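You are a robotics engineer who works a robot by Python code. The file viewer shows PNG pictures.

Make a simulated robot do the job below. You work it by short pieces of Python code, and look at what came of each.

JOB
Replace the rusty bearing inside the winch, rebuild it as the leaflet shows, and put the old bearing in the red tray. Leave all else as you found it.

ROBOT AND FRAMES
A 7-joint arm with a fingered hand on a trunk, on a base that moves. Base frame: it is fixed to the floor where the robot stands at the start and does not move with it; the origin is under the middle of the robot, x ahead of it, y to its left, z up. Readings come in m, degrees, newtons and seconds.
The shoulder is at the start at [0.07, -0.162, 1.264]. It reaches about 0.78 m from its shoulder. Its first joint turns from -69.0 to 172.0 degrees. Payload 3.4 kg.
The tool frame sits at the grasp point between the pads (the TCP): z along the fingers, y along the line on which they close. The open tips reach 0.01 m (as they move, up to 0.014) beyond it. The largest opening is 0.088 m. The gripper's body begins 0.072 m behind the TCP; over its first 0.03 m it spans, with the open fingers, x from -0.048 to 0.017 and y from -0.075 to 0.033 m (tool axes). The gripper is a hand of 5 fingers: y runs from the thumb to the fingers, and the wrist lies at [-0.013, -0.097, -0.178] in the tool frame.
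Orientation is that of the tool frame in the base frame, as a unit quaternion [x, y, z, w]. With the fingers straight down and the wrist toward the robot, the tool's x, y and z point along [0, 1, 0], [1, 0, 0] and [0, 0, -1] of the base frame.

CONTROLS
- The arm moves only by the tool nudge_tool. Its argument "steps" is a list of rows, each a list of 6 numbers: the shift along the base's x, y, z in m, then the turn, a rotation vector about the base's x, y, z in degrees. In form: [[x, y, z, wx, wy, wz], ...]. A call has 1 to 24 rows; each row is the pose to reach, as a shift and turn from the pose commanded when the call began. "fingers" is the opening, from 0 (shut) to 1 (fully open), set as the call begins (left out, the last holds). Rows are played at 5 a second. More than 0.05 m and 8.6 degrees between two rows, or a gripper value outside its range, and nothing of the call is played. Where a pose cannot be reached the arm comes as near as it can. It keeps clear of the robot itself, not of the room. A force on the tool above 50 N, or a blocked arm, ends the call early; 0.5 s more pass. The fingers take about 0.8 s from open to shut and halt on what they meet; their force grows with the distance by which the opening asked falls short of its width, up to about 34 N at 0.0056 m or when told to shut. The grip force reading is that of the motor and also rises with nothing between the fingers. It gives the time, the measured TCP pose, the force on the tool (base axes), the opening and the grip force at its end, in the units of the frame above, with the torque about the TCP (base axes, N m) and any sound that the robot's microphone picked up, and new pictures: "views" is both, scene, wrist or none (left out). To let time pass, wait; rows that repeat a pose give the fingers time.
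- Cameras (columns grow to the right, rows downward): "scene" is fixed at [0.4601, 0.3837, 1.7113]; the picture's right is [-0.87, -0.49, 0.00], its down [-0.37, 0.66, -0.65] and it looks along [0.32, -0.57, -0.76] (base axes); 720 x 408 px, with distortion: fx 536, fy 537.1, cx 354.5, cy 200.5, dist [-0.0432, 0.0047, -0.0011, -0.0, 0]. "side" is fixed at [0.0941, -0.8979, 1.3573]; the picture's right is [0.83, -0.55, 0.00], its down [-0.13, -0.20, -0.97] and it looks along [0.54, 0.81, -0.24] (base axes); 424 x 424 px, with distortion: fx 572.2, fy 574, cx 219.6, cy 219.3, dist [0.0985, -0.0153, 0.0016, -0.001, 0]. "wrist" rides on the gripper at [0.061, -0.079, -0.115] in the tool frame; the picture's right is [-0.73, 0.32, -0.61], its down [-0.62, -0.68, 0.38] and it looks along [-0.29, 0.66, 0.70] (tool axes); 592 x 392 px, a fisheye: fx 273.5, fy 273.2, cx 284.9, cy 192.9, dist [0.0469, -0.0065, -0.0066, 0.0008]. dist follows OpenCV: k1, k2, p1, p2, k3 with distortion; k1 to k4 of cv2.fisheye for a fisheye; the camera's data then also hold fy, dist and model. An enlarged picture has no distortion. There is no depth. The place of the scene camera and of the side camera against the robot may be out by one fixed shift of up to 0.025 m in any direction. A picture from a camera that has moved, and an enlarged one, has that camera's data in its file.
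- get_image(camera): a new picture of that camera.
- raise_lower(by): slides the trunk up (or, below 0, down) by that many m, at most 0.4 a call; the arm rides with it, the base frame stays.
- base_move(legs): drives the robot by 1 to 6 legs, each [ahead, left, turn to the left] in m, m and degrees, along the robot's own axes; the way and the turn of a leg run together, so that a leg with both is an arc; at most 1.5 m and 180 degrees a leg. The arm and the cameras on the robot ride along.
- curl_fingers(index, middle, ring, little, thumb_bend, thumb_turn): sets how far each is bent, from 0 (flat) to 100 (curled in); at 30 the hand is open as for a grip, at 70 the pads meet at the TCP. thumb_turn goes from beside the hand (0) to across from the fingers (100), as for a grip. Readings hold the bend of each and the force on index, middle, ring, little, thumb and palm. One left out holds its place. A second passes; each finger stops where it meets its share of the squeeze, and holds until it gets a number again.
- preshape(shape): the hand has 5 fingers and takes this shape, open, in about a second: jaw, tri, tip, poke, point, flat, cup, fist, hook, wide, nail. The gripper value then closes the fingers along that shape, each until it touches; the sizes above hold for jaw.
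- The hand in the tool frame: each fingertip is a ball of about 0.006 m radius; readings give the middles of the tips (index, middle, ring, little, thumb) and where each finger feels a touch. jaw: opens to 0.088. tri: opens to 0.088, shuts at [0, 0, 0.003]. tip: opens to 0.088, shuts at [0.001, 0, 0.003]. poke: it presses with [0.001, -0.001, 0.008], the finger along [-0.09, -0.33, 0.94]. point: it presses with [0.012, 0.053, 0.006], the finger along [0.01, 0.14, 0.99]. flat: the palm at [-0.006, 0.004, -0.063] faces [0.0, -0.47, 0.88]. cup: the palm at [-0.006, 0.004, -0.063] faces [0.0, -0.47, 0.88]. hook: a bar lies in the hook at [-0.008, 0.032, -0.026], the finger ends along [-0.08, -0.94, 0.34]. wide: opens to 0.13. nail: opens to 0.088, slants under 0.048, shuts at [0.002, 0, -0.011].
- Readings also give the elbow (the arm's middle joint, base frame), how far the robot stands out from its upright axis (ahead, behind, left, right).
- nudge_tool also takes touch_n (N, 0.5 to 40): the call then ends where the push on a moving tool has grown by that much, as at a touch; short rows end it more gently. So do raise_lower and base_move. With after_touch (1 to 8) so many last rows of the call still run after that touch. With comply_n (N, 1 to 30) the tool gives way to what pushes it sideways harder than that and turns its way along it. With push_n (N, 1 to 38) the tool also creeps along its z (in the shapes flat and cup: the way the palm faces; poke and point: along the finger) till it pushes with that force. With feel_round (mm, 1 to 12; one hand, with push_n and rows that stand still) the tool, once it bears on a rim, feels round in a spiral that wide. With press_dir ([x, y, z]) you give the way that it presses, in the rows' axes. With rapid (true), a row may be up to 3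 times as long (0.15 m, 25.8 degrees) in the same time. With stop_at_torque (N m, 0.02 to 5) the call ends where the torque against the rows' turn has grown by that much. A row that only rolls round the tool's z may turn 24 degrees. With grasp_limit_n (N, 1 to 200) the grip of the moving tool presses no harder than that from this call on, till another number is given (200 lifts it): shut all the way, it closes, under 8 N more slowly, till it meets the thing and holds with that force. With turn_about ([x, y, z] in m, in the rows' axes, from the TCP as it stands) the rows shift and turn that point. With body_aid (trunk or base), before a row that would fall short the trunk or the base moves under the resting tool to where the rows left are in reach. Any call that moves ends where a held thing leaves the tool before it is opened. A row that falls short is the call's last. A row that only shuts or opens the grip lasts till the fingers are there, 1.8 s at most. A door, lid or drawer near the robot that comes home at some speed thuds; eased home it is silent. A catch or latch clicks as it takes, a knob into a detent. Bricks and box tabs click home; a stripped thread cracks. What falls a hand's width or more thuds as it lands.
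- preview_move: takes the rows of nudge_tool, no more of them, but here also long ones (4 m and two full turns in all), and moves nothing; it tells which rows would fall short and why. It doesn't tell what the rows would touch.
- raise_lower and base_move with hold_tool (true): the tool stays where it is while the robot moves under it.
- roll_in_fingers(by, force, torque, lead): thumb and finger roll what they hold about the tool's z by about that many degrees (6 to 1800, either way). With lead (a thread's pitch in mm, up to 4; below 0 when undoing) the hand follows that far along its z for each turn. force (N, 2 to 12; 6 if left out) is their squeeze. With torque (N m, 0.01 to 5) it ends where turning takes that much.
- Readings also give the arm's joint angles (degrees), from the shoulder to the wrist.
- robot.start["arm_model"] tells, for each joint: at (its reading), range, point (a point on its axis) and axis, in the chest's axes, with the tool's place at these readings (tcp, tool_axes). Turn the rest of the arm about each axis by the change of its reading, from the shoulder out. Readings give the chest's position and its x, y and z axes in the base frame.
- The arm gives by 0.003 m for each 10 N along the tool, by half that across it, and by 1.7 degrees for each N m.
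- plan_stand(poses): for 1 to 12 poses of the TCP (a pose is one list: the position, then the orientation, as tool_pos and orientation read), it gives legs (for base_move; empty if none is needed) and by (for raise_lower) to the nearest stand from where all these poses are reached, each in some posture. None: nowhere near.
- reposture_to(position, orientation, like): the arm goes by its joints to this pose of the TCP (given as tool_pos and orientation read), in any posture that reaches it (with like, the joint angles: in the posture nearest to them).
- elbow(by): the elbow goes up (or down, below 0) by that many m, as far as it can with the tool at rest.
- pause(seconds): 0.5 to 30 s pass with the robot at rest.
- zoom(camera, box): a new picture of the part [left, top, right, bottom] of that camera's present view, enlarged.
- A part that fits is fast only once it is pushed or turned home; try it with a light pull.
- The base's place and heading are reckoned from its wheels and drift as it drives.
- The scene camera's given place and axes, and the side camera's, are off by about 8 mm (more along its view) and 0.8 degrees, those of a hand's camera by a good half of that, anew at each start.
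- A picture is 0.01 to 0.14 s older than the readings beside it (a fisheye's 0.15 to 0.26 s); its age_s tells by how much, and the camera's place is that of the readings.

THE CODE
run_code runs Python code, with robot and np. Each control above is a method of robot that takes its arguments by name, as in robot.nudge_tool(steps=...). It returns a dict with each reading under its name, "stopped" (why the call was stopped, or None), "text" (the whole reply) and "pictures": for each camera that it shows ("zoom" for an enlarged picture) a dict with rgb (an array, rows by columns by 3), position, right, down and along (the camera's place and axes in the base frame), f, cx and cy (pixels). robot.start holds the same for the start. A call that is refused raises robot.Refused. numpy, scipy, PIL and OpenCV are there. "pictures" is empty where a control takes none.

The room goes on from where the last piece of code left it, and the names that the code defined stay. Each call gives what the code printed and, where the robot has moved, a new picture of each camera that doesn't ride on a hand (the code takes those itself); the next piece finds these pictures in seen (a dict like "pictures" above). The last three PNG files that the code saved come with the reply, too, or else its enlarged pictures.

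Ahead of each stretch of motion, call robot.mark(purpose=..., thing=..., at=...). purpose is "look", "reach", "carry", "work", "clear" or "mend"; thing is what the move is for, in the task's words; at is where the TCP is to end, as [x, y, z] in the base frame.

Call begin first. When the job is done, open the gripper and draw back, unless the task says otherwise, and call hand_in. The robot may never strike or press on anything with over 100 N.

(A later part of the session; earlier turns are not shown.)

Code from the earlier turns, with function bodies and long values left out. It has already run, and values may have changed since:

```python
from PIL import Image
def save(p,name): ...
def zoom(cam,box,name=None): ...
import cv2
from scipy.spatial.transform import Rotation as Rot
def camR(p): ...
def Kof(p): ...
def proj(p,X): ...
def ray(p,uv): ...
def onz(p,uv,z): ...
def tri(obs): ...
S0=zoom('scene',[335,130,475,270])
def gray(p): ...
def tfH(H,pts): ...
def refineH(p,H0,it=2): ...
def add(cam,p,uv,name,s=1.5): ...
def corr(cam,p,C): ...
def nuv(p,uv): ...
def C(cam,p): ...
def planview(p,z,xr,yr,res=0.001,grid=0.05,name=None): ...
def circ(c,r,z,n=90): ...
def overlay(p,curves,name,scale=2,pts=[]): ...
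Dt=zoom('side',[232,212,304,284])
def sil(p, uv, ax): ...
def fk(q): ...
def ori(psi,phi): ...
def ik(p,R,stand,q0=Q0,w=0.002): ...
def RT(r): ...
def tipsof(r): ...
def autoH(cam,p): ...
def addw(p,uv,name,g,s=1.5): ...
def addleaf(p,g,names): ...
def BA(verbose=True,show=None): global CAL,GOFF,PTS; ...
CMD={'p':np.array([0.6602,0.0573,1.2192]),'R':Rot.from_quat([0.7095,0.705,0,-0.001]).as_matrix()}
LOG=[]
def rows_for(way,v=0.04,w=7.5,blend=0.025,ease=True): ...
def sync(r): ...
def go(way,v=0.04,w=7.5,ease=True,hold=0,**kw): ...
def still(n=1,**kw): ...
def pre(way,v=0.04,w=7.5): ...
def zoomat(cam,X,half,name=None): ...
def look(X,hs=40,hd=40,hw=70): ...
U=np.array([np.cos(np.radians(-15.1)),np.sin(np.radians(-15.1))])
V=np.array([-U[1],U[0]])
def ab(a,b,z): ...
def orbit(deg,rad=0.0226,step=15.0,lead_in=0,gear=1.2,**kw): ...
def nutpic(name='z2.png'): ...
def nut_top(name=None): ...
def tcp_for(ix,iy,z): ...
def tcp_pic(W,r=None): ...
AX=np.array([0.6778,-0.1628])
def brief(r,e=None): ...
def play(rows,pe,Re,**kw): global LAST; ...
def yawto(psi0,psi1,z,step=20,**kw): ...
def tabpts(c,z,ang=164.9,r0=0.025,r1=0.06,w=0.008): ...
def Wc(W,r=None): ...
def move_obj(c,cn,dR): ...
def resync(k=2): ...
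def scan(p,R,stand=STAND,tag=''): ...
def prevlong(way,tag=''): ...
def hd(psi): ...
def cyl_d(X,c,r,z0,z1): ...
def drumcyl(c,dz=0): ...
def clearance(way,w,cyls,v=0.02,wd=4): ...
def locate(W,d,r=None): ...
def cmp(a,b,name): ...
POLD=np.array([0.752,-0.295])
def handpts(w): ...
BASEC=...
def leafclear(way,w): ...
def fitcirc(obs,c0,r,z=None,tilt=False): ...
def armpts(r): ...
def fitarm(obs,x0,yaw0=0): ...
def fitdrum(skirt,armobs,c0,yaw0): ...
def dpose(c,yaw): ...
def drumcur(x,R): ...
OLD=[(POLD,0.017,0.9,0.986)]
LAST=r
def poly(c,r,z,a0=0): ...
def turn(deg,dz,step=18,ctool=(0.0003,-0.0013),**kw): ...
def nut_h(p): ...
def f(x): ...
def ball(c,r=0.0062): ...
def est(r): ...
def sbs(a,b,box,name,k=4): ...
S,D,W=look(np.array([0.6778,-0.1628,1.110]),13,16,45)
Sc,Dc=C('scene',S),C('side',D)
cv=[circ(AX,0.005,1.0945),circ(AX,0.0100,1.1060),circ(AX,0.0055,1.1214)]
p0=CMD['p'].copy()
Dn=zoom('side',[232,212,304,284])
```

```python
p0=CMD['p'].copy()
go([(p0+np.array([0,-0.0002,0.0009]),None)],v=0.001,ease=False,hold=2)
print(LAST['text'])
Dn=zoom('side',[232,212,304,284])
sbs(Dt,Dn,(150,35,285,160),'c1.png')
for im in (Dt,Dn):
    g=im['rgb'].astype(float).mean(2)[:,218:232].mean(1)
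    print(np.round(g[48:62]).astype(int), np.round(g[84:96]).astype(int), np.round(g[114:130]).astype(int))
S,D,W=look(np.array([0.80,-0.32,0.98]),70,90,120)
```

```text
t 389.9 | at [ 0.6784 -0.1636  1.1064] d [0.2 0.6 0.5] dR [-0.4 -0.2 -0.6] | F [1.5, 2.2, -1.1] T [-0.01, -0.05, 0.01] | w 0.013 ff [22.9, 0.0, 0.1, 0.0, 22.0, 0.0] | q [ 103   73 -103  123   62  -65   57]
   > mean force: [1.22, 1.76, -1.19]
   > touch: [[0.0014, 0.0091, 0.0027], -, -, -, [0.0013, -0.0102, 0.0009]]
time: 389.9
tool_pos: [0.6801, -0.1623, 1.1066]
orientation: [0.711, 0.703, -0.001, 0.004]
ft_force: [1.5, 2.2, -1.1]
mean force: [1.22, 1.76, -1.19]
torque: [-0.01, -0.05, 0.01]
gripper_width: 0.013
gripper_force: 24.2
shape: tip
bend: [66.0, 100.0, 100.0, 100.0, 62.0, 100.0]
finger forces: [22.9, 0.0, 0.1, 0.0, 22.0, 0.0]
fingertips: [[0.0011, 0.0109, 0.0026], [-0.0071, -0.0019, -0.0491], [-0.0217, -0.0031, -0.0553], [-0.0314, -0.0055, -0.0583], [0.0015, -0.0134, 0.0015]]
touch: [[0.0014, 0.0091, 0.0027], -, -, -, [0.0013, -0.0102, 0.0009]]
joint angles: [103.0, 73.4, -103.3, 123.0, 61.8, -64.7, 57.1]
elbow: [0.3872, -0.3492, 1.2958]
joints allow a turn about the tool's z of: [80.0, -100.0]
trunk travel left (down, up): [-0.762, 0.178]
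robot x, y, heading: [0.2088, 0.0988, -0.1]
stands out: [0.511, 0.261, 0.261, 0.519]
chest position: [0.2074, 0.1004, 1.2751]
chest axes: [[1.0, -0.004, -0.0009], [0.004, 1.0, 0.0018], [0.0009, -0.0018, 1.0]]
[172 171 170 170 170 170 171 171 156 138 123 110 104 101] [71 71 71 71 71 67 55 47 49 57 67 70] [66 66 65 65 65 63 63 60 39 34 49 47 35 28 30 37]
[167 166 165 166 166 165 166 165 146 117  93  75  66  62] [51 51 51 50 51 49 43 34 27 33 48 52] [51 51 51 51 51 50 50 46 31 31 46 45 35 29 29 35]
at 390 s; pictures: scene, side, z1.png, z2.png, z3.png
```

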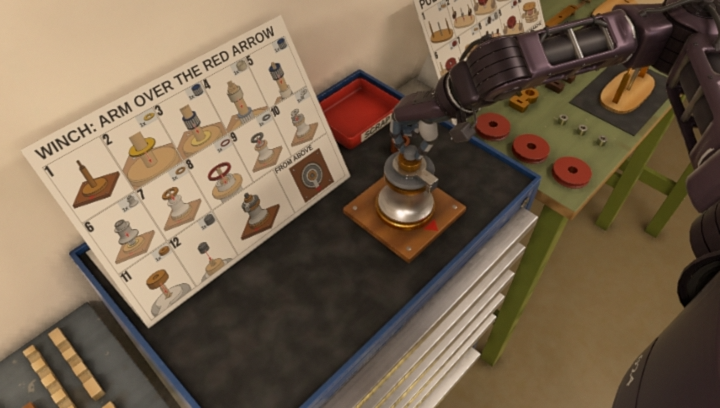

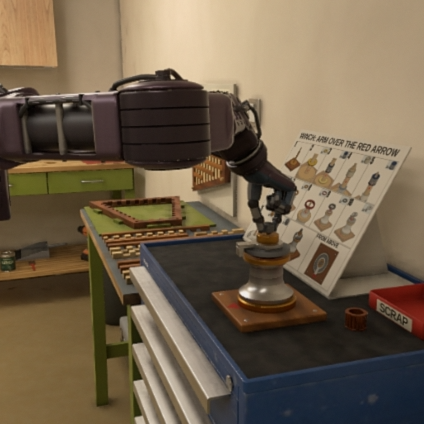

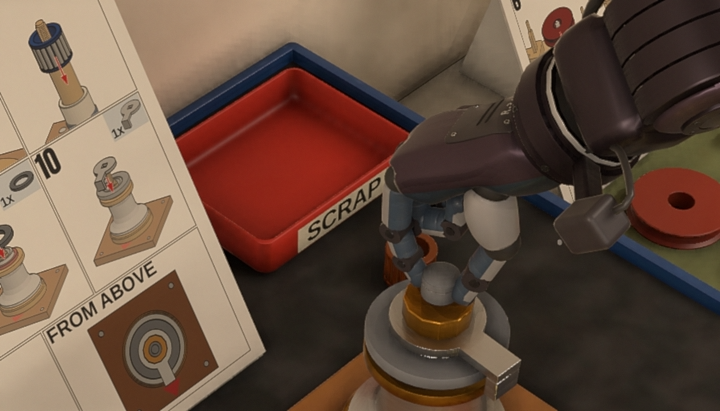

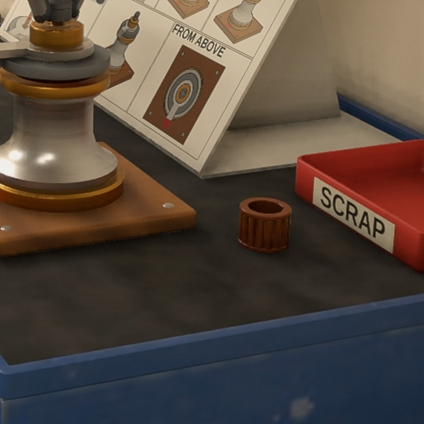

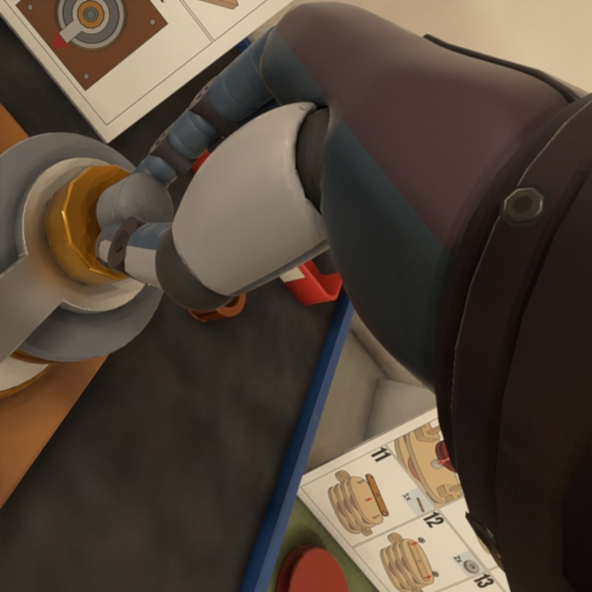

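```python
St_,Dt_=C('scene',S),C('side',D)
print('tray front-left rim corner',tri([(St_,(263,243)),(Dt_,(300,157))]))
for uv in [(263,243),(291,69),(180,140),(410,133)]:
    print(uv, np.round(onz(St_,uv,0.995),4))
planview(St_,0.995,(0.72,1.0),(-0.47,-0.19),res=0.0004,grid=0.02,name='p1.png')
S=zoomat('scene',np.array([0.752,-0.295,0.975]),16); D=zoomat('side',np.array([0.752,-0.295,0.975]),20)
Sc,Dc=C('scene',S),C('side',D)
cv=[circ(POLD,0.01675,0.9865),circ(POLD,0.01675,0.962)]
overlay(Sc,cv,'o1.png',scale=1);overlay(Dc,cv,'o2.png',scale=2)
for i,e in enumerate(LOG):
    r=e[2]
    if np.linalg.norm(np.array(e[0][:2])-POLD)<0.03:
        print(i,np.round(e[0],4),np.round(Rot.from_matrix(e[1]@ori(90,90).T).as_rotvec(degrees=True),1),r.get('shape'),r['gripper_width'],r['gripper_force'],r['ft_force'],r['joint angles'] if 'joint angles' in r else [k for k in r if 'joint' in k])
```

```text
tray front-left rim corner (array([ 0.8359, -0.2503,  0.9903]), [np.float64(0.0005915479924835072), np.float64(0.0005915479924834196)])
(263, 243) [[ 0.8328 -0.2454  0.995 ]]
(291, 69) [[ 0.9045 -0.411   0.995 ]]
(180, 140) [[ 0.9324 -0.3057  0.995 ]]
(410, 133) [[ 0.7992 -0.3891  0.995 ]]
66 [ 0.7507 -0.2974  0.985 ] [ 44.1 -11.  -26.5] tip 0.0248 9.1 [0.3, -0.4, -1.0] [31.0, 71.0, -45.0, 78.3, 105.5, -22.7, 23.9]
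67 [ 0.7507 -0.2974  0.9772] [ 44.1 -11.  -26.5] tip 0.0264 8.7 [-0.4, 0.6, 0.5] [29.8, 69.8, -44.1, 76.9, 106.8, -22.5, 21.3]
68 [ 0.7507 -0.2974  0.9772] [ 44.1 -11.  -26.5] tip 0.0545 0.0 [-0.3, 0.3, -0.7] [29.9, 69.7, -44.3, 76.9, 106.5, -22.4, 21.6]
at 390 s; pictures: p1.png, o1.png, o2.png
```

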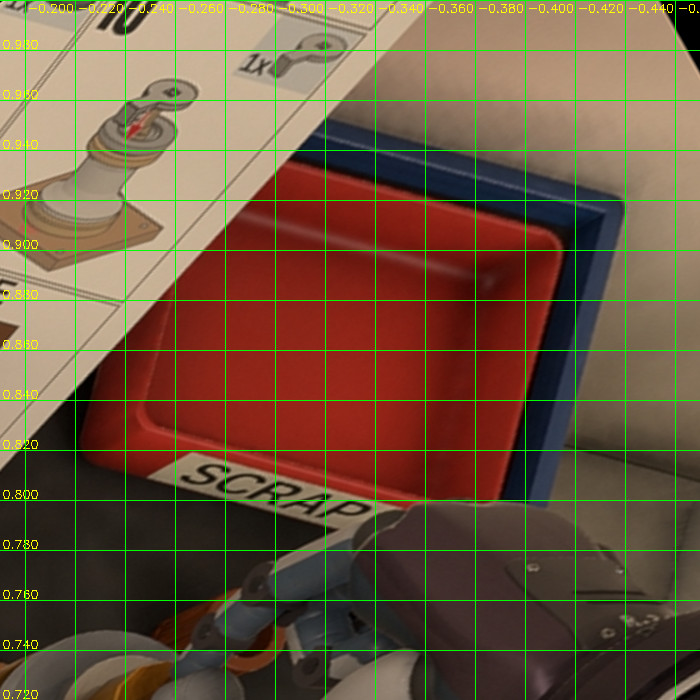

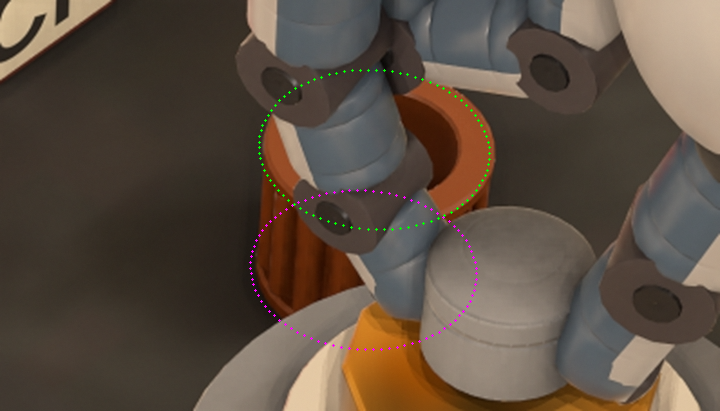

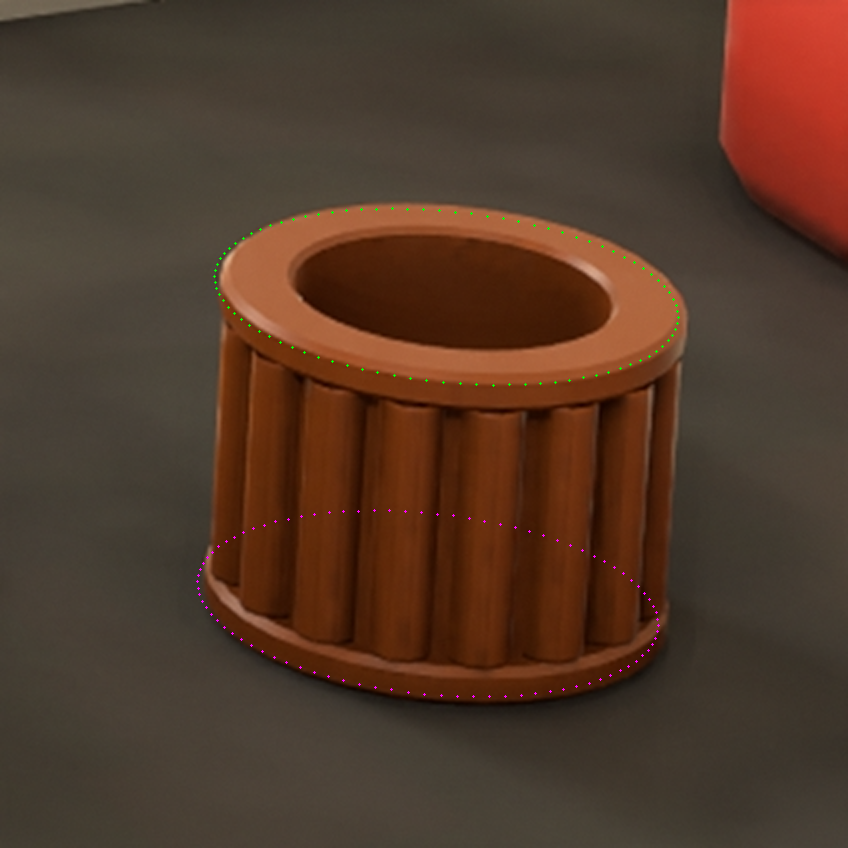

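```python
print(BASEC, drumcyl(AX), OLD)
print(np.round(ori(105,90),3))
WIN=[(AX,0.045,0.96,1.076),(AX,0.022,1.07,1.095),(AX,0.011,1.09,1.115)]
try:
    print(drumcyl(AX)[0])
except Exception as e: print(e)
PB=np.array([0.752,-0.2958]); PT=np.array([0.868,-0.337])
for psi in (75,90,100,110):
    R=ori(psi,90)
    way=[(np.array([0.679,-0.165,1.135]),ori(90,90)),(np.array([0.735,-0.275,1.115]),R),(np.r_[PB,1.03],R),(np.r_[PB,0.98],R)]
    print('psi',psi)
    print(clearance(way,0.055,drumcyl(AX)))
    print(leafclear(way+[(np.r_[PB,1.03],R),(np.r_[PT,1.03],R),(np.r_[PT,0.982],R)],0.055))
    prevlong(way+[(np.r_[PB,1.03],R),(np.r_[PT,1.03],R),(np.r_[PT,0.982],R)])
```

```text
[(array([ 0.6778, -0.1628]), 0.0505, 0.9, 0.988), (array([ 0.6778, -0.1628]), 0.0255, 0.9, 0.9905), (array([ 0.6778, -0.1628]), 0.09, 0.9, 0.9755), (array([ 0.6778, -0.1628]), 0.011, 0.9, 1.077), (array([ 0.6778, -0.1628]), 0.005, 0.9, 1.108), (array([ 0.6778, -0.1628]), 1.0, 0.5, 0.961)] [(array([ 0.6778, -0.1628]), 0.046, 0.987, 0.996), (array([ 0.6778, -0.1628]), 0.035, 0.99, 1.005), (array([ 0.6778, -0.1628]), 0.028, 1.0, 1.05), (array([ 0.6778, -0.1628]), 0.039, 1.05, 1.075), (array([ 0.6778, -0.1628]), 0.026, 1.07, 1.084), (array([ 0.6344, -0.1511]), 0.012, 1.06, 1.083)] [(array([ 0.752, -0.295]), 0.017, 0.9, 0.986)]
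[[-0.259  0.966 -0.   ]
 [ 0.966  0.259  0.   ]
 [ 0.     0.    -1.   ]]
(array([ 0.6778, -0.1628]), 0.046, 0.987, 0.996)
psi 75
clearance mm [23 42 39 37 39 46 54 65 69 70 73 60 45 28 12  4]
None
leaflet mm 138
None
 -> every row is in reach
psi 90
clearance mm [23 42 39 38 42 49 59 72 76 78 81 67 54 37 23 17]
None
leaflet mm 138
None
 -> would fall short: row 6, 7 (row 6: the arm is stretched; short by 0.004 m and 0.0 degrees; the last pose is in reach with the trunk moved by -0.1 m; with body_aid the robot looks for a place from which the rows are in reach)
psi 100
clearance mm [23 42 39 38 43 51 62 77 82 83 86 76 62 47 35 31]
None
leaflet mm 139
None
 -> would fall short: row 6, 7 (row 6: the arm is stretched; short by 0.016 m and 0.0 degrees; no clear posture reaches the last pose from here; it does with the base 0.1 m ahead and 0.0 to the left; it does with the tool turned by [-17.0, -24.0, 0.0] degrees about the base axes; with body_aid the robot looks for a place from which the rows are in reach)
psi 110
clearance mm [23 42 39 39 45 53 66 82 87 89 92 86 73 60 50 47]
None
leaflet mm 139
None
 -> would fall short: row 6, 7 (row 6: the arm is stretched; short by 0.03 m and 0.0 degrees; no clear posture reaches the last pose from here; it does with the base 0.1 m ahead and 0.0 to the left; with body_aid the robot looks for a place from which the rows are in reach)
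at 390 s; pictures: scene, side
```

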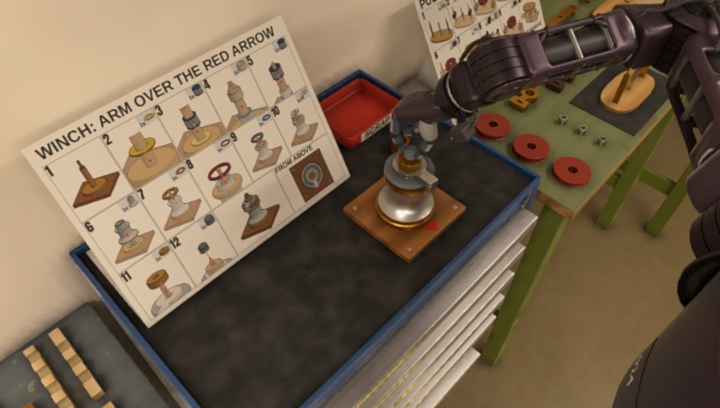

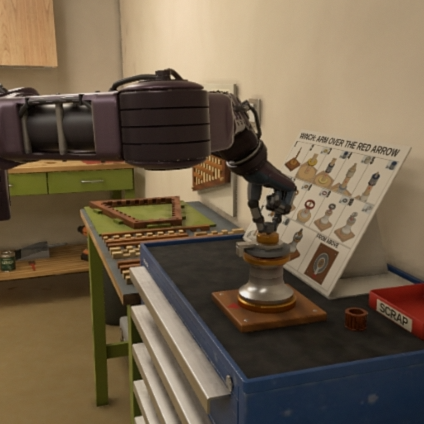

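```python
PT=np.array([0.864,-0.340]); Rp=ori(100,90); Rt=ori(78,90)
way1=[(np.array([0.6785,-0.1645,1.135]),ori(90,90)),(np.array([0.735,-0.275,1.105]),Rp),(np.r_[PB,1.035],Rp),(np.r_[PB,1.005],Rp)]
way2=[(np.r_[PB,0.98],Rp),(np.r_[PB+[0.004,-0.002],1.022],Rp),(np.r_[0.80,-0.318,1.036],ori(88,90)),(np.r_[PT,1.03],Rt),(np.r_[PT,0.981],Rt)]
ALL=drumcyl(AX)+[(AX,0.022,1.07,1.095),(AX,0.011,1.09,1.115),(AX,0.09,0.9,0.9755)]
clearance(way1+way2,0.055,ALL); prevlong(way1+way2)
H_=handpts(0.055); print(np.array(H_).shape if not isinstance(H_,tuple) else [np.array(h).shape for h in H_])
Hp=np.array(H_[0] if isinstance(H_,tuple) else H_)
print(Hp.min(0),Hp.max(0))
X=(Rt@Hp[:,:3].T).T+np.r_[PT,0.981]
uv=np.c_[(X[:,:2]-AX)@np.array(U)[:2],(X[:,:2]-AX)@np.array(V)[:2],X[:,2]]
k=np.argmax(uv[:,1]); print('leftmost hand point U,V,z',uv[k],Hp[k])
for nm,c in dict(fl=(0.836,-0.250),br=(0.908,-0.416),PT=PT,leaf=(0.798,-0.187)).items(): print(nm,(np.array(c)-AX)@np.array(U)[:2],(np.array(c)-AX)@np.array(V)[:2])
low=uv[X[:,2]<0.998]; print('low hand pts U range',low[:,0].min(),low[:,0].max(),'V',low[:,1].min(),low[:,1].max())
```

```text
clearance mm [ 14  21  17  24  34  45  56  70  80  81  71  64  57  44  33  38  52  59  63  71  80  90 102 116 107 101  99]
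 -> every row is in reach
(52, 4)
[-0.036 -0.097 -0.178  0.007] [0.061  0.0381 0.003  0.04  ]
leftmost hand point U,V,z [ 0.1437 -0.0659  1.096 ] [ 0.061 -0.079 -0.115  0.022]
fl 0.17545376335873233 -0.042977400145401454
br 0.28821154121671627 -0.1844895322490821
PT 0.22593240280118904 -0.12257581068253758
leaf 0.12235401934083504 0.007948204271569104
low hand pts U range 0.19216938163578398 0.2615448185664055 V -0.12440435054658533 -0.11814344750186709
at 390 s; pictures: scene, side
```

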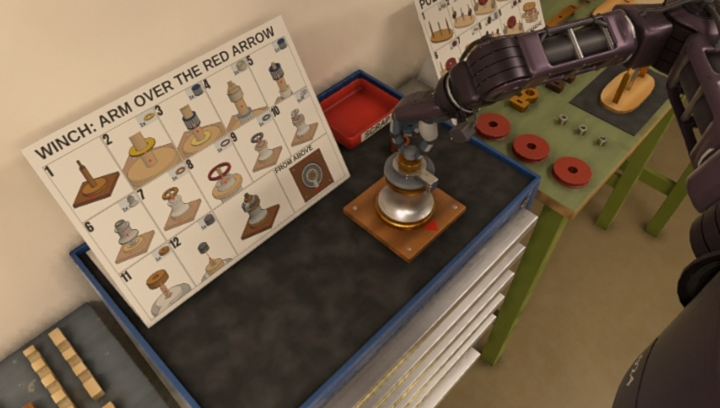

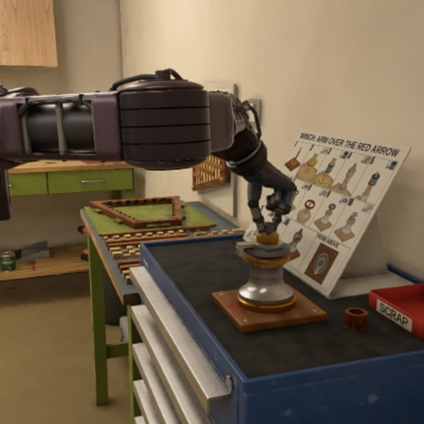

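```python
p0=CMD['p'].copy()
robot.mark(purpose='clear',thing='winch cap',at=[0.6785,-0.1645,1.135])
q=p0+np.array([0,0,-0.0008])
rows=np.array([[0,0,-0.0008,0,0,0],[0,0,-0.0008,0,0,0],[0,0,0.001,0,0,0],[0,0,0.012,0,0,0],[0.0003,-0.0005,0.029,0,0,0]])
play(rows,p0+rows[-1,:3],CMD['R'],fingers=0.58)
print('heard' , LAST.get('heard'))
robot.mark(purpose='reach',thing='rusty bearing',at=[0.752,-0.2958,0.98])
go([(np.array([0.735,-0.275,1.115]),Rp),(np.r_[PB+[0.0005,0],1.04],Rp),(np.r_[PB+[0.0005,0],1.003],Rp)],v=0.035)
Dn=zoom('side',[232,212,304,284])
sbs(Dt,Dn,(150,35,285,160),'c1.png')
for im in (Dt,Dn):
    g=im['rgb'].astype(float).mean(2)[:,218:232].mean(1)
    print(np.round(g[48:62]).astype(int), np.round(g[84:96]).astype(int), np.round(g[114:130]).astype(int))
S,D,W=look(np.array([0.752,-0.2958,0.99]),26,32,60)
```

```text
t 392.2 | at [ 0.6786 -0.1637  1.1362] d [0.1 1.  1.3] dR [-0.3 -0.2 -0.6] | F [0.2, 0.9, -0.6] T [-0.02, 0.01, -0.02] | w 0.0516 ff [0.1, 0.1, 0.0, 0.1, 0.0, 0.1] | q [ 106   73 -100  122   67  -69   54]
heard None
t 394.3 | at [ 0.7526 -0.2967  1.0067] d [ 0.1 -0.9  3.7] dR [-0.2 -0.1 -0.6] | F [0.4, 0.7, -0.9] T [0.01, -0.01, 0.0] | w 0.0517 ff [0.0, 0.1, 0.0, 0.0, 0.1, 0.0] | q [  87   69 -105   80   90  -36    2]
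[172 171 170 170 170 170 171 171 156 138 123 110 104 101] [71 71 71 71 71 67 55 47 49 57 67 70] [66 66 65 65 65 63 63 60 39 34 49 47 35 28 30 37]
[171 170 169 169 169 168 170 169 155 136 121 108 102  99] [66 65 65 65 65 62 51 42 43 50 60 63] [59 58 58 58 57 56 56 53 35 33 48 47 37 29 30 36]
at 394 s; pictures: scene, side, z1.png, z2.png, z3.png
```

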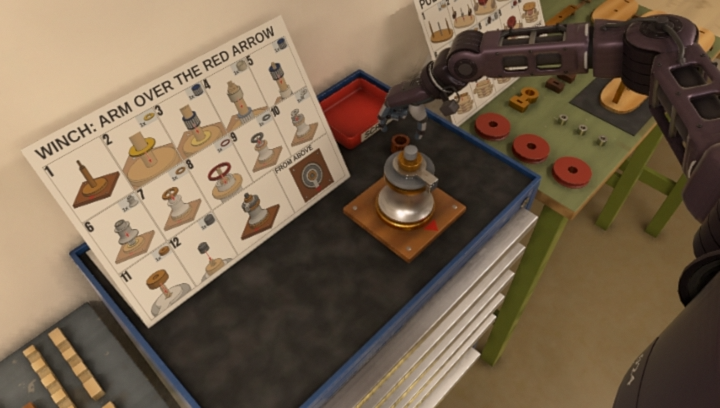

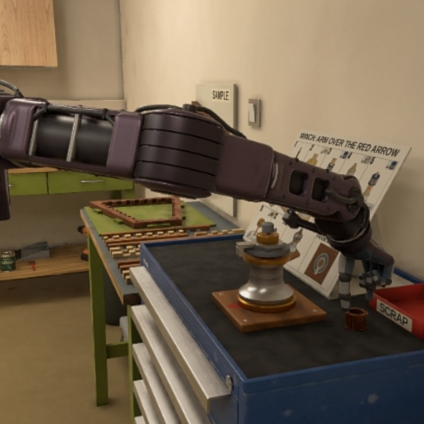

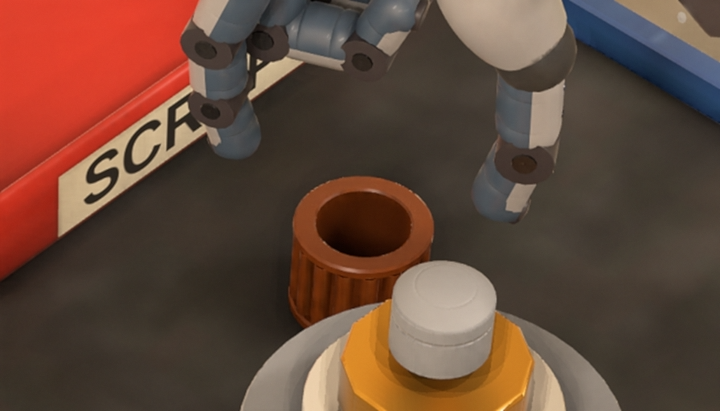

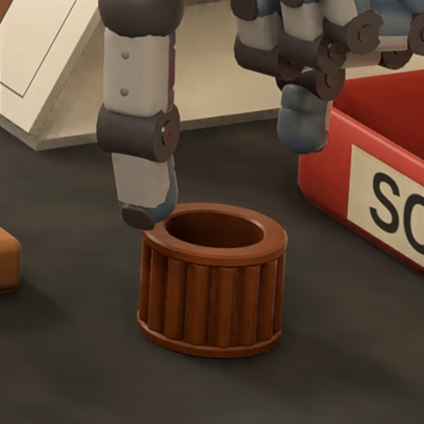

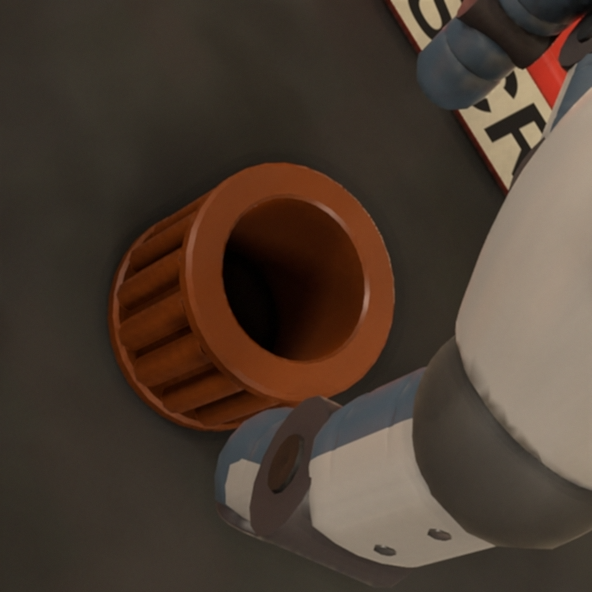

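```python
Sc,Dc,Wk=C('scene',S),C('side',D),Wc(W)
b_,res_=tri([(Sc,(363,224)),(Dc,(215,228))]); print('bearing top',b_,res_)
print('with wrist',tri([(Sc,(363,224)),(Dc,(215,228)),(Wk,(293,279))]))
i_,r1=tri([(Sc,(236,137)),(Dc,(304,128))]); t_,r2=tri([(Sc,(496,197)),(Dc,(148,201))])
print('index',i_,r1,'thumb',t_,r2,'mid',(i_+t_)/2)
e_=LOG[-1][3]; tp=np.array(LAST['fingertips']); print(e_+CMD['R']@tp[0],e_+CMD['R']@tp[4], tp[0],tp[4],CMD['p'])
print('offset in tool axes',CMD['R'].T@(b_-(i_+t_)/2))
```

```text
bearing top [ 0.7518 -0.2957  0.9872] [np.float64(0.00041573108238839967), np.float64(0.0004157310823883751)]
with wrist (array([ 0.751 , -0.2956,  0.9868]), [np.float64(0.0004882640267771805), np.float64(0.001237392474037287), np.float64(0.0016648196757968578)])
index [ 0.7849 -0.2919  1.0038] [np.float64(0.0007784162465320239), np.float64(0.0007784162465319882)] thumb [ 0.7214 -0.3027  1.0037] [np.float64(7.680608066450072e-05), np.float64(7.680608066429145e-05)] mid [ 0.7532 -0.2973  1.0038]
[ 0.7844 -0.2908  1.0024] [ 0.7196 -0.303   1.0043] [0.0003 0.0323 0.0043] [-0.0005 -0.0336  0.0024] [ 0.7525 -0.2958  1.003 ]
offset in tool axes [ 0.0018 -0.0011  0.0165]
at 394 s; pictures: none, as the robot has not moved
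```

```python
go([(np.array([0.7514,-0.2947,0.9780]),None)],v=0.01,touch_n=4)
if not LAST['stopped']:
    still(3,fingers=0,grasp_limit_n=9)
print(LAST['text'])
S,D,W=look(np.array([0.752,-0.2958,0.98]),22,28,60)
```

```text
t 396.1 | at [ 0.7507 -0.2955  0.9805] d [-0.7 -0.8  2.5] dR [-0.2 -0.1 -0.6] | F [0.4, 0.1, 0.1] T [0.01, -0.02, -0.02] | w 0.0517 ff [0.0, 0.0, 0.1, 0.1, 0.1, 0.0] | q [  84   68 -105   79   90  -32    3]
t 398.3 | at [ 0.7507 -0.2956  0.9803] d [-0.7 -0.9  2.3] dR [-0.2 -0.1 -0.6] | F [-0.6, -0.1, -0.3] T [-0.02, 0.04, 0.0] | w 0.0278 ff [7.9, 0.0, 0.1, 0.1, 7.9, 0.1] | q [  84   68 -105   79   90  -32    3]
   > mean force: [-0.04, -0.05, 0.13]
   > touch: [[-0.0008, 0.0149, 0.0034], -, -, -, [-0.0005, -0.0181, 0.0026]]
time: 398.3
tool_pos: [0.7524, -0.2943, 0.9805]
orientation: [0.647, 0.763, -0.001, 0.002]
ft_force: [-0.6, -0.1, -0.3]
mean force: [-0.04, -0.05, 0.13]
torque: [-0.02, 0.04, 0.0]
gripper_width: 0.0278
gripper_force: 9.1
shape: tip
bend: [58.0, 99.0, 100.0, 100.0, 56.0, 100.0]
finger forces: [7.9, 0.0, 0.1, 0.1, 7.9, 0.1]
fingertips: [[-0.0002, 0.0185, 0.0022], [-0.0065, -0.003, -0.0469], [-0.0208, -0.0049, -0.0526], [-0.0295, -0.0053, -0.0581], [-0.0008, -0.022, 0.0017]]
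touch: [[-0.0008, 0.0149, 0.0034], -, -, -, [-0.0005, -0.0181, 0.0026]]
joint angles: [83.7, 68.0, -105.4, 79.0, 89.7, -31.8, 2.7]
elbow: [0.4162, -0.3367, 1.2499]
joints allow a turn about the tool's z of: [0.0, 0.0]
trunk travel left (down, up): [-0.762, 0.178]
robot x, y, heading: [0.2088, 0.0988, -0.1]
stands out: [0.587, 0.261, 0.261, 0.503]
chest position: [0.2068, 0.0989, 1.2761]
chest axes: [[1.0, -0.0041, -0.0007], [0.0041, 1.0, 0.0025], [0.0007, -0.0025, 1.0]]
at 398 s; pictures: scene, side, z1.png, z2.png, z3.png
```

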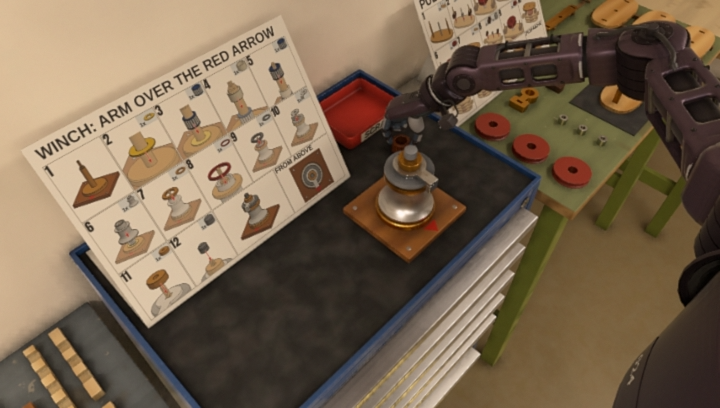

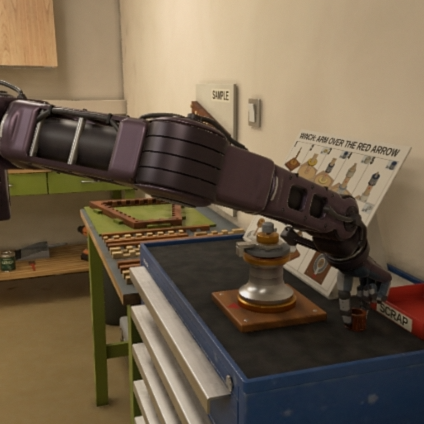

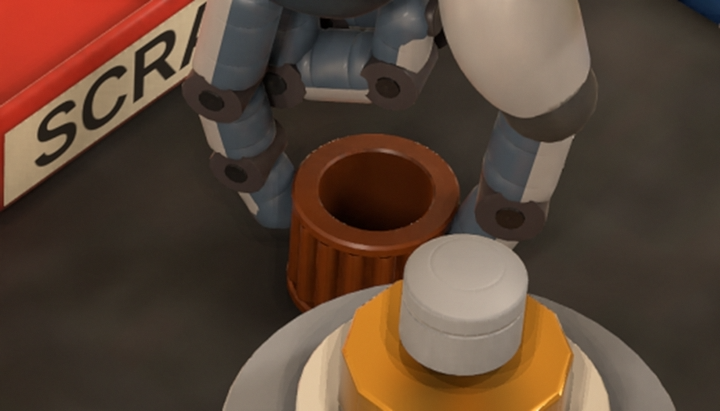

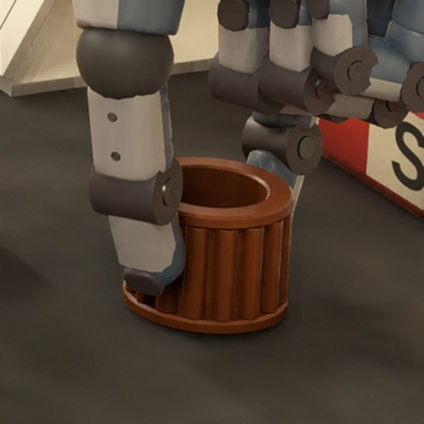

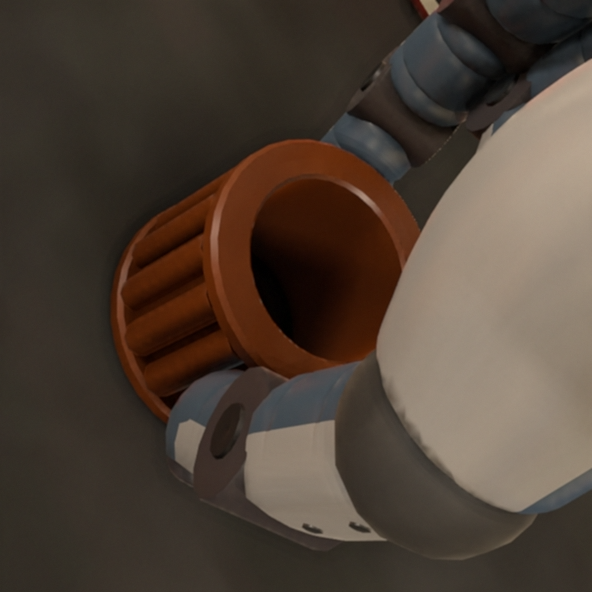

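```python
PT=np.array([0.867,-0.341])
way2=[(np.array([0.754,-0.297,1.018]),Rp),(np.array([0.80,-0.317,1.036]),ori(88,90)),(np.r_[PT-[0.004,-0.001],1.028],Rt),(np.r_[PT,0.992],Rt)]
pre(way2+[(np.r_[PT,0.976],Rt)],v=0.03)
clearance(way2,0.03,ALL)
```

```text
9 rows; every row is in reach
fingertips at the last pose, as now bent (base frame): [[0.886, -0.343, 0.975], [0.864, -0.345, 1.026], [0.858, -0.358, 1.031], [0.856, -0.367, 1.036], [0.847, -0.334, 0.976]]
clearance mm [ 33  45  55  59  66  76  84  94 107 111 106 104]
at 398 s; pictures: scene, side
```

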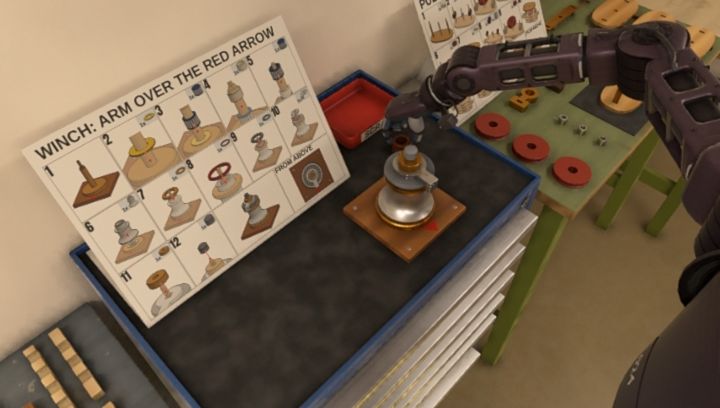

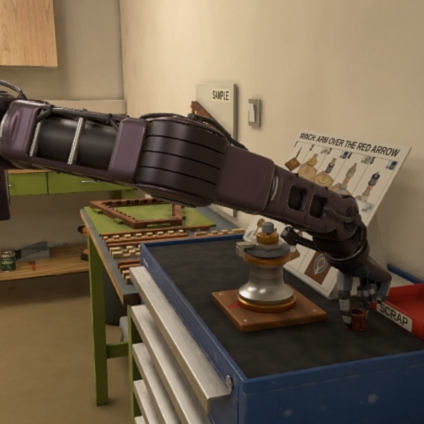

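```python
robot.mark(purpose='carry',thing='rusty bearing',at=[0.867,-0.341,0.982])
go(way2,v=0.03)
if not LAST['stopped'] and LAST['gripper_width']>0.022:
    go([(np.r_[PT,0.975],None)],v=0.003,ease=False,touch_n=2)
print(LAST['text'])
S,D,W=look(np.r_[PT,0.98],45,60,70)
```

```text
t 401.1 | at [ 0.8669 -0.3403  0.9947] d [-0.1  0.7  2.7] dR [-0.   0.  -0.5] | F [-0.4, 0.3, -0.4] T [-0.01, 0.01, -0.03] | w 0.0277 ff [7.8, 0.1, 0.1, 0.0, 7.8, 0.1] | q [ 80  38 -96  22 102 -41  -6]
   > touch: [[-0.0002, 0.0149, 0.0032], -, -, -, [0.0011, -0.017, 0.0023]]
t 402.8 | at [ 0.867  -0.3406  0.9825] d [0.  0.4 0. ] dR [-0.   0.  -0.3] | F [0.2, -1.0, -0.4] T [-0.01, 0.0, -0.02] | w 0.0271 ff [8.4, 0.1, 0.1, 0.1, 8.3, 0.1] | q [ 78  33 -94  13 106 -41 -14]
   > touch: [[0.0003, 0.0142, 0.0029], -, -, -, [-0.0019, -0.017, 0.0027]]
   > stopped in row 6: the force on the tool changed by as much as was asked; the commanded pose now lies on the row's line, as far along as the tool got
time: 402.8
tool_pos: [0.8687, -0.3393, 0.9827]
orientation: [0.779, 0.627, 0.0, 0.0]
ft_force: [0.2, -1.0, -0.4]
torque: [-0.01, 0.0, -0.02]
gripper_width: 0.0271
gripper_force: 9.1
shape: tip
bend: [58.0, 100.0, 100.0, 100.0, 57.0, 100.0]
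finger forces: [8.4, 0.1, 0.1, 0.1, 8.3, 0.1]
fingertips: [[-0.0002, 0.0185, 0.0022], [-0.0067, -0.0023, -0.0494], [-0.0208, -0.003, -0.0547], [-0.0316, -0.0057, -0.0598], [-0.0017, -0.0206, 0.0012]]
touch: [[0.0003, 0.0142, 0.0029], -, -, -, [-0.0019, -0.017, 0.0027]]
joint angles: [77.6, 33.4, -93.7, 12.6, 106.2, -41.1, -13.6]
elbow: [0.5412, -0.2092, 1.2126]
joints allow a turn about the tool's z of: [0.0, 0.0]
trunk travel left (down, up): [-0.762, 0.178]
robot x, y, heading: [0.2088, 0.0988, -0.1]
stands out: [0.704, 0.261, 0.261, 0.493]
chest position: [0.2073, 0.1005, 1.275]
chest axes: [[1.0, -0.0041, -0.0011], [0.0041, 1.0, 0.002], [0.0011, -0.002, 1.0]]
stopped in row 6: the force on the tool changed by as much as was asked; the commanded pose now lies on the row's line, as far along as the tool got
at 403 s; pictures: scene, side, z1.png, z2.png, z3.png
```

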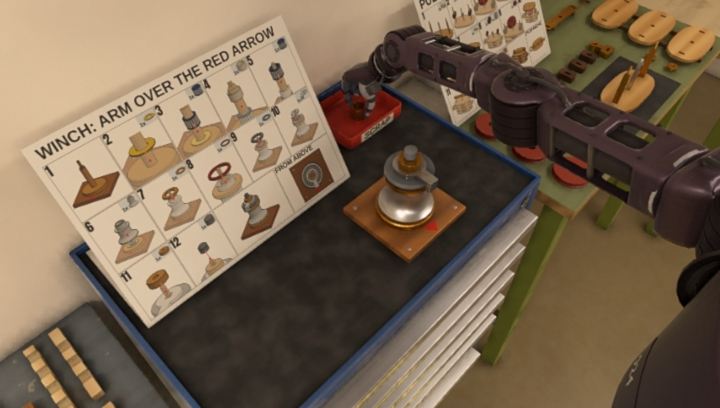

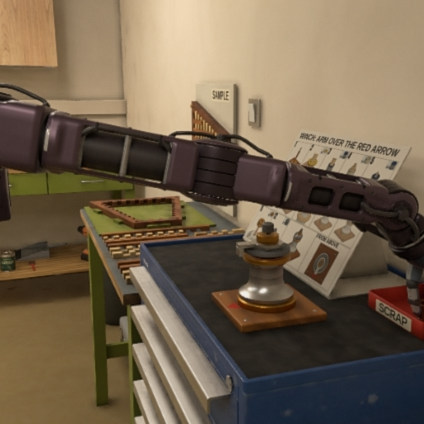

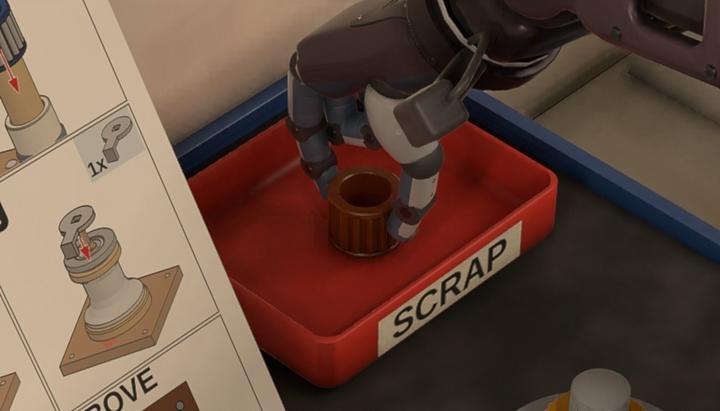

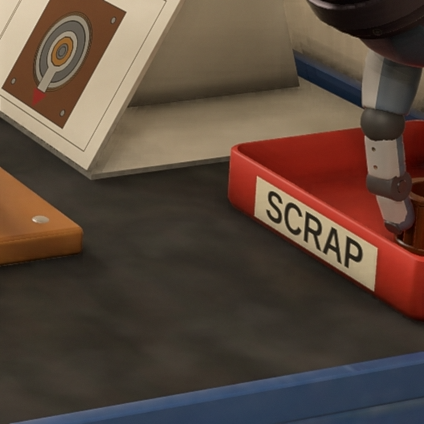

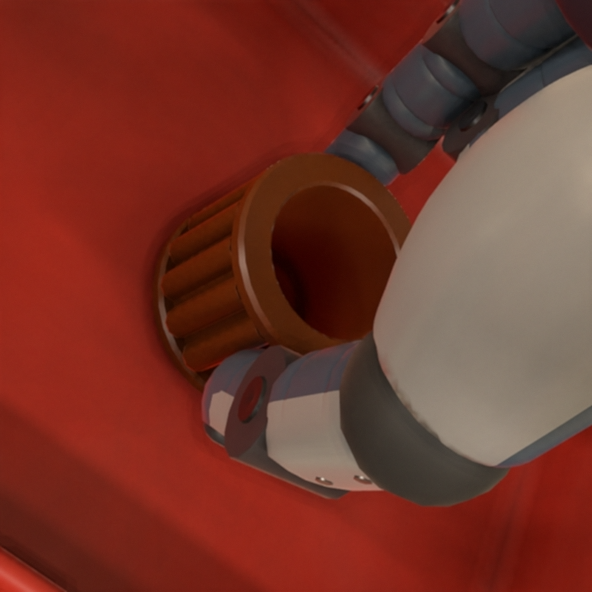

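```python
p0=CMD['p'].copy()
way3=[(np.r_[p0[:2]-[0.003,0],1.045],Rt),(np.array([0.78,-0.345,1.13]),ori(85,90)),(np.array([0.60,-0.35,1.17]),ori(90,90))]
pre(way3,v=0.04)
clearance(way3,0.05,ALL)
```

```text
11 rows; every row is in reach
fingertips at the last pose, as now bent (base frame): [[0.619, -0.348, 1.168], [0.599, -0.355, 1.221], [0.598, -0.369, 1.226], [0.596, -0.379, 1.23], [0.58, -0.349, 1.168]]
clearance mm [104 109 118 125 126 126 128 132 138 147 149 151 151 153 157 160 162 165 169 172]
at 403 s; pictures: scene, side
```

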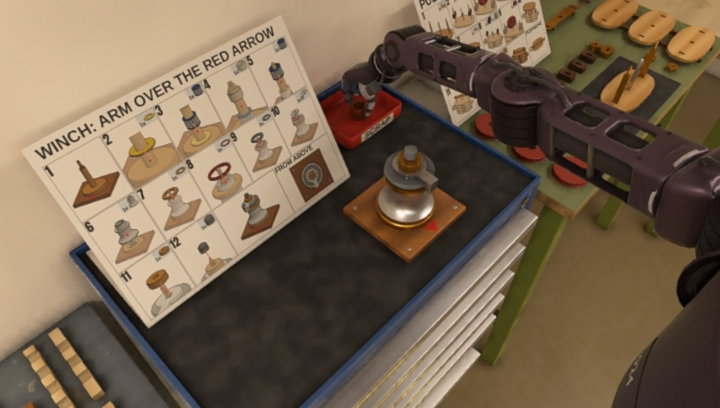

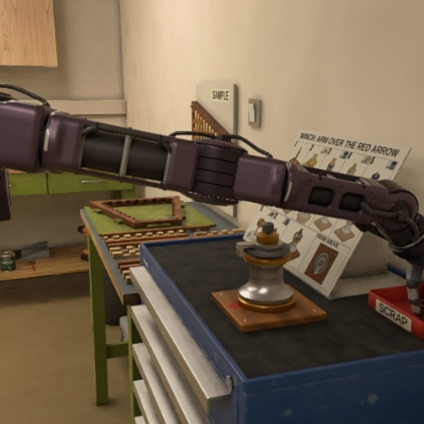

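```python
robot.mark(purpose='clear',thing='rusty bearing',at=[0.60,-0.35,1.17])
p0=CMD['p'].copy()
rows=np.array([[0,0,0,0,0,0],[0,0,0,0,0,0],[0,0,0.004,0,0,0],[0,0,0.018,0,0,0],[-0.001,0,0.042,0,0,0]],float)
play(rows,p0+rows[-1,:3],CMD['R'],fingers=0.52)
go([(np.array([0.85,-0.341,1.065]),Rt)]+way3[1:],v=0.04,fingers=1.0)
print(LAST['text'])
Dn=zoom('side',[232,212,304,284]); Sn=zoom('scene',[355,135,475,205])
sbs(Dt,Dn,(0,0,424,424),'c1.png',k=1.5)
Sn0=zoom('scene',[335,130,475,270]); 
print(S0['rgb'].shape,Sn0['rgb'].shape)
h_=min(S0['rgb'].shape[0],Sn0['rgb'].shape[0]); w_=min(S0['rgb'].shape[1],Sn0['rgb'].shape[1])
sbs(S0,Sn0,(0,0,w_,h_),'c2.png',k=1.5)
zoom('scene',[290,55,500,265],'c3.png')
for im in (Dt,Dn):
    g=im['rgb'].astype(float).mean(2)[:,218:232].mean(1)
    print(np.round(g[48:62]).astype(int), np.round(g[84:96]).astype(int), np.round(g[114:130]).astype(int))
```

```text
t 404.9 | at [ 0.8653 -0.3417  1.0248] d [-0.7 -0.7  0.3] dR [-0.1  0.1 -0.5] | F [0.3, -0.3, 1.0] T [0.03, 0.0, 0.02] | w 0.0456 ff [0.0, 0.1, 0.0, 0.0, 0.0, 0.0] | q [  86   41 -104   28  104  -42   -2]
t 407.4 | at [ 0.5987 -0.3474  1.1727] d [-1.3  2.6  2.7] dR [ 0.1 -0.4 -0.8] | F [-0.3, 0.4, -0.1] T [-0.02, 0.0, 0.01] | w 0.0815 ff [0.1, 0.0, 0.0, 0.0, 0.0, 0.1] | q [115 100 -96 109  86 -73  11]
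time: 407.4
tool_pos: [0.6004, -0.3461, 1.1729]
orientation: [0.712, 0.702, 0.003, 0.002]
ft_force: [-0.3, 0.4, -0.1]
torque: [-0.02, 0.0, 0.01]
gripper_width: 0.0815
gripper_force: 0.0
shape: tip
bend: [32.0, 93.0, 95.0, 96.0, 30.0, 97.0]
finger forces: [0.1, 0.0, 0.0, 0.0, 0.0, 0.1]
fingertips: [[0.0007, 0.0481, 0.0025], [-0.0066, -0.0038, -0.0399], [-0.0212, -0.0056, -0.046], [-0.0305, -0.007, -0.0523], [-0.0002, -0.0502, 0.0011]]
joint angles: [115.0, 99.5, -95.6, 109.2, 85.5, -72.7, 10.6]
elbow: [0.2547, -0.3679, 1.2608]
joints allow a turn about the tool's z of: [30.0, -40.0]
trunk travel left (down, up): [-0.762, 0.178]
robot x, y, heading: [0.2088, 0.0988, -0.1]
stands out: [0.452, 0.261, 0.261, 0.533]
chest position: [0.2067, 0.0988, 1.2743]
chest axes: [[1.0, -0.0041, 0.0001], [0.0041, 1.0, 0.0027], [-0.0001, -0.0027, 1.0]]
(411, 720, 3) (411, 720, 3)
[172 171 170 170 170 170 171 171 156 138 123 110 104 101] [71 71 71 71 71 67 55 47 49 57 67 70] [66 66 65 65 65 63 63 60 39 34 49 47 35 28 30 37]
[171 170 169 169 169 169 171 169 154 135 119 105  98  95] [64 64 64 64 64 62 52 42 39 46 59 63] [60 60 60 60 59 58 58 54 36 33 48 47 37 29 30 36]
at 410 s; pictures: scene, side, c1.png, c3.png
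```

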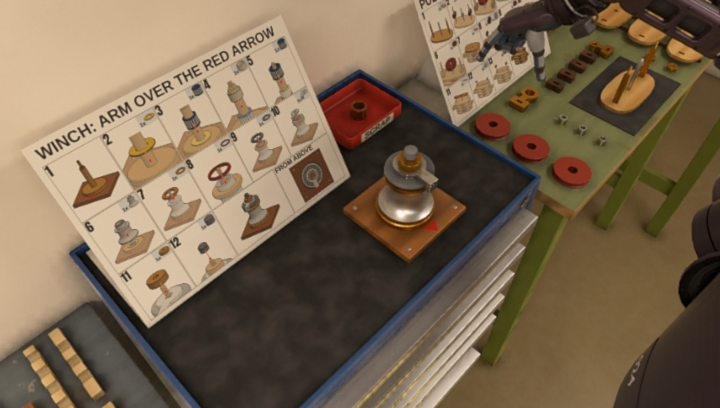

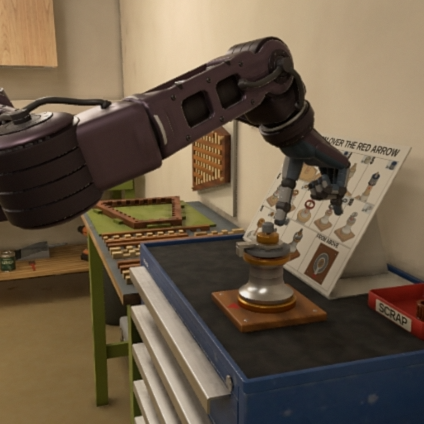

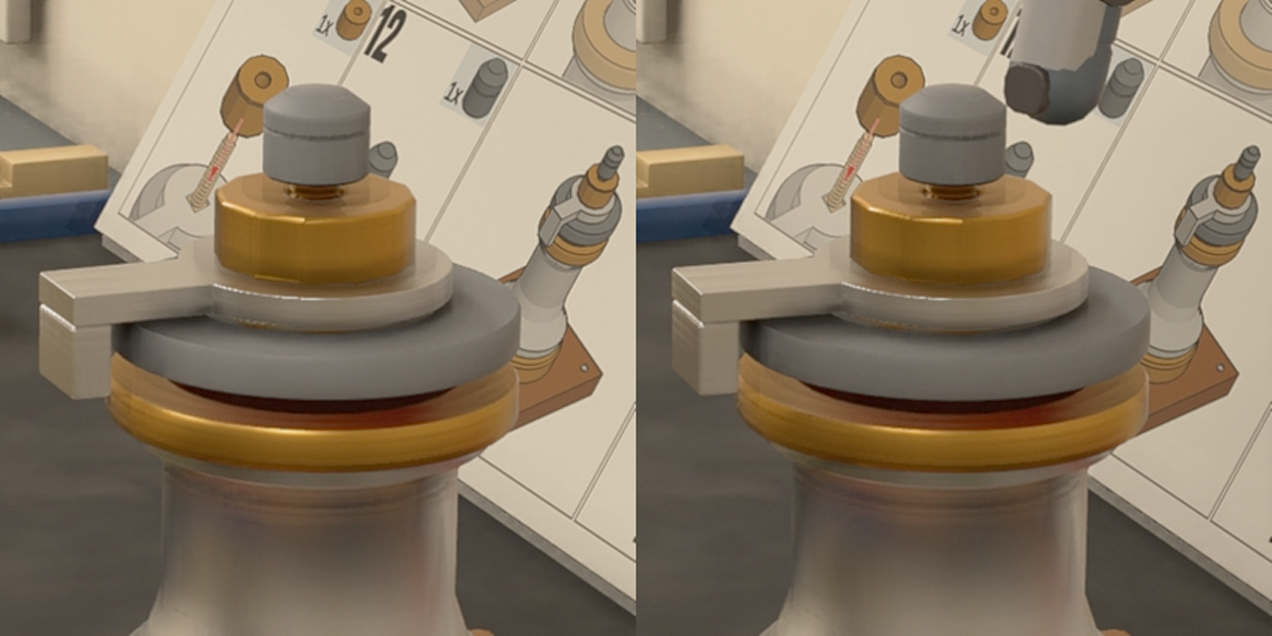

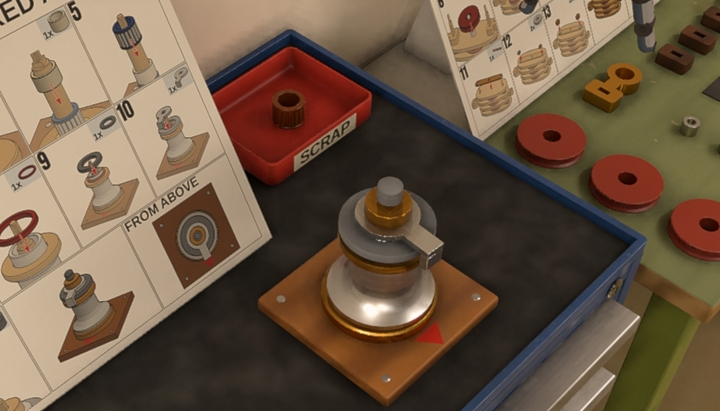

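```python
s0=robot.start['pictures']['scene']; s1=robot.get_image(camera='scene')['pictures']['scene']
im=np.vstack([s0['rgb'],s1['rgb']]); Image.fromarray(cv2.resize(im,None,fx=1.4,fy=1.4,interpolation=cv2.INTER_CUBIC)).save('f1.png')
cmp(s0,s1,'f2.png')
zoom('scene',[15,10,360,335],'f3.png')
```

```text
at 413 s; pictures: f1.png, f2.png, f3.png
```

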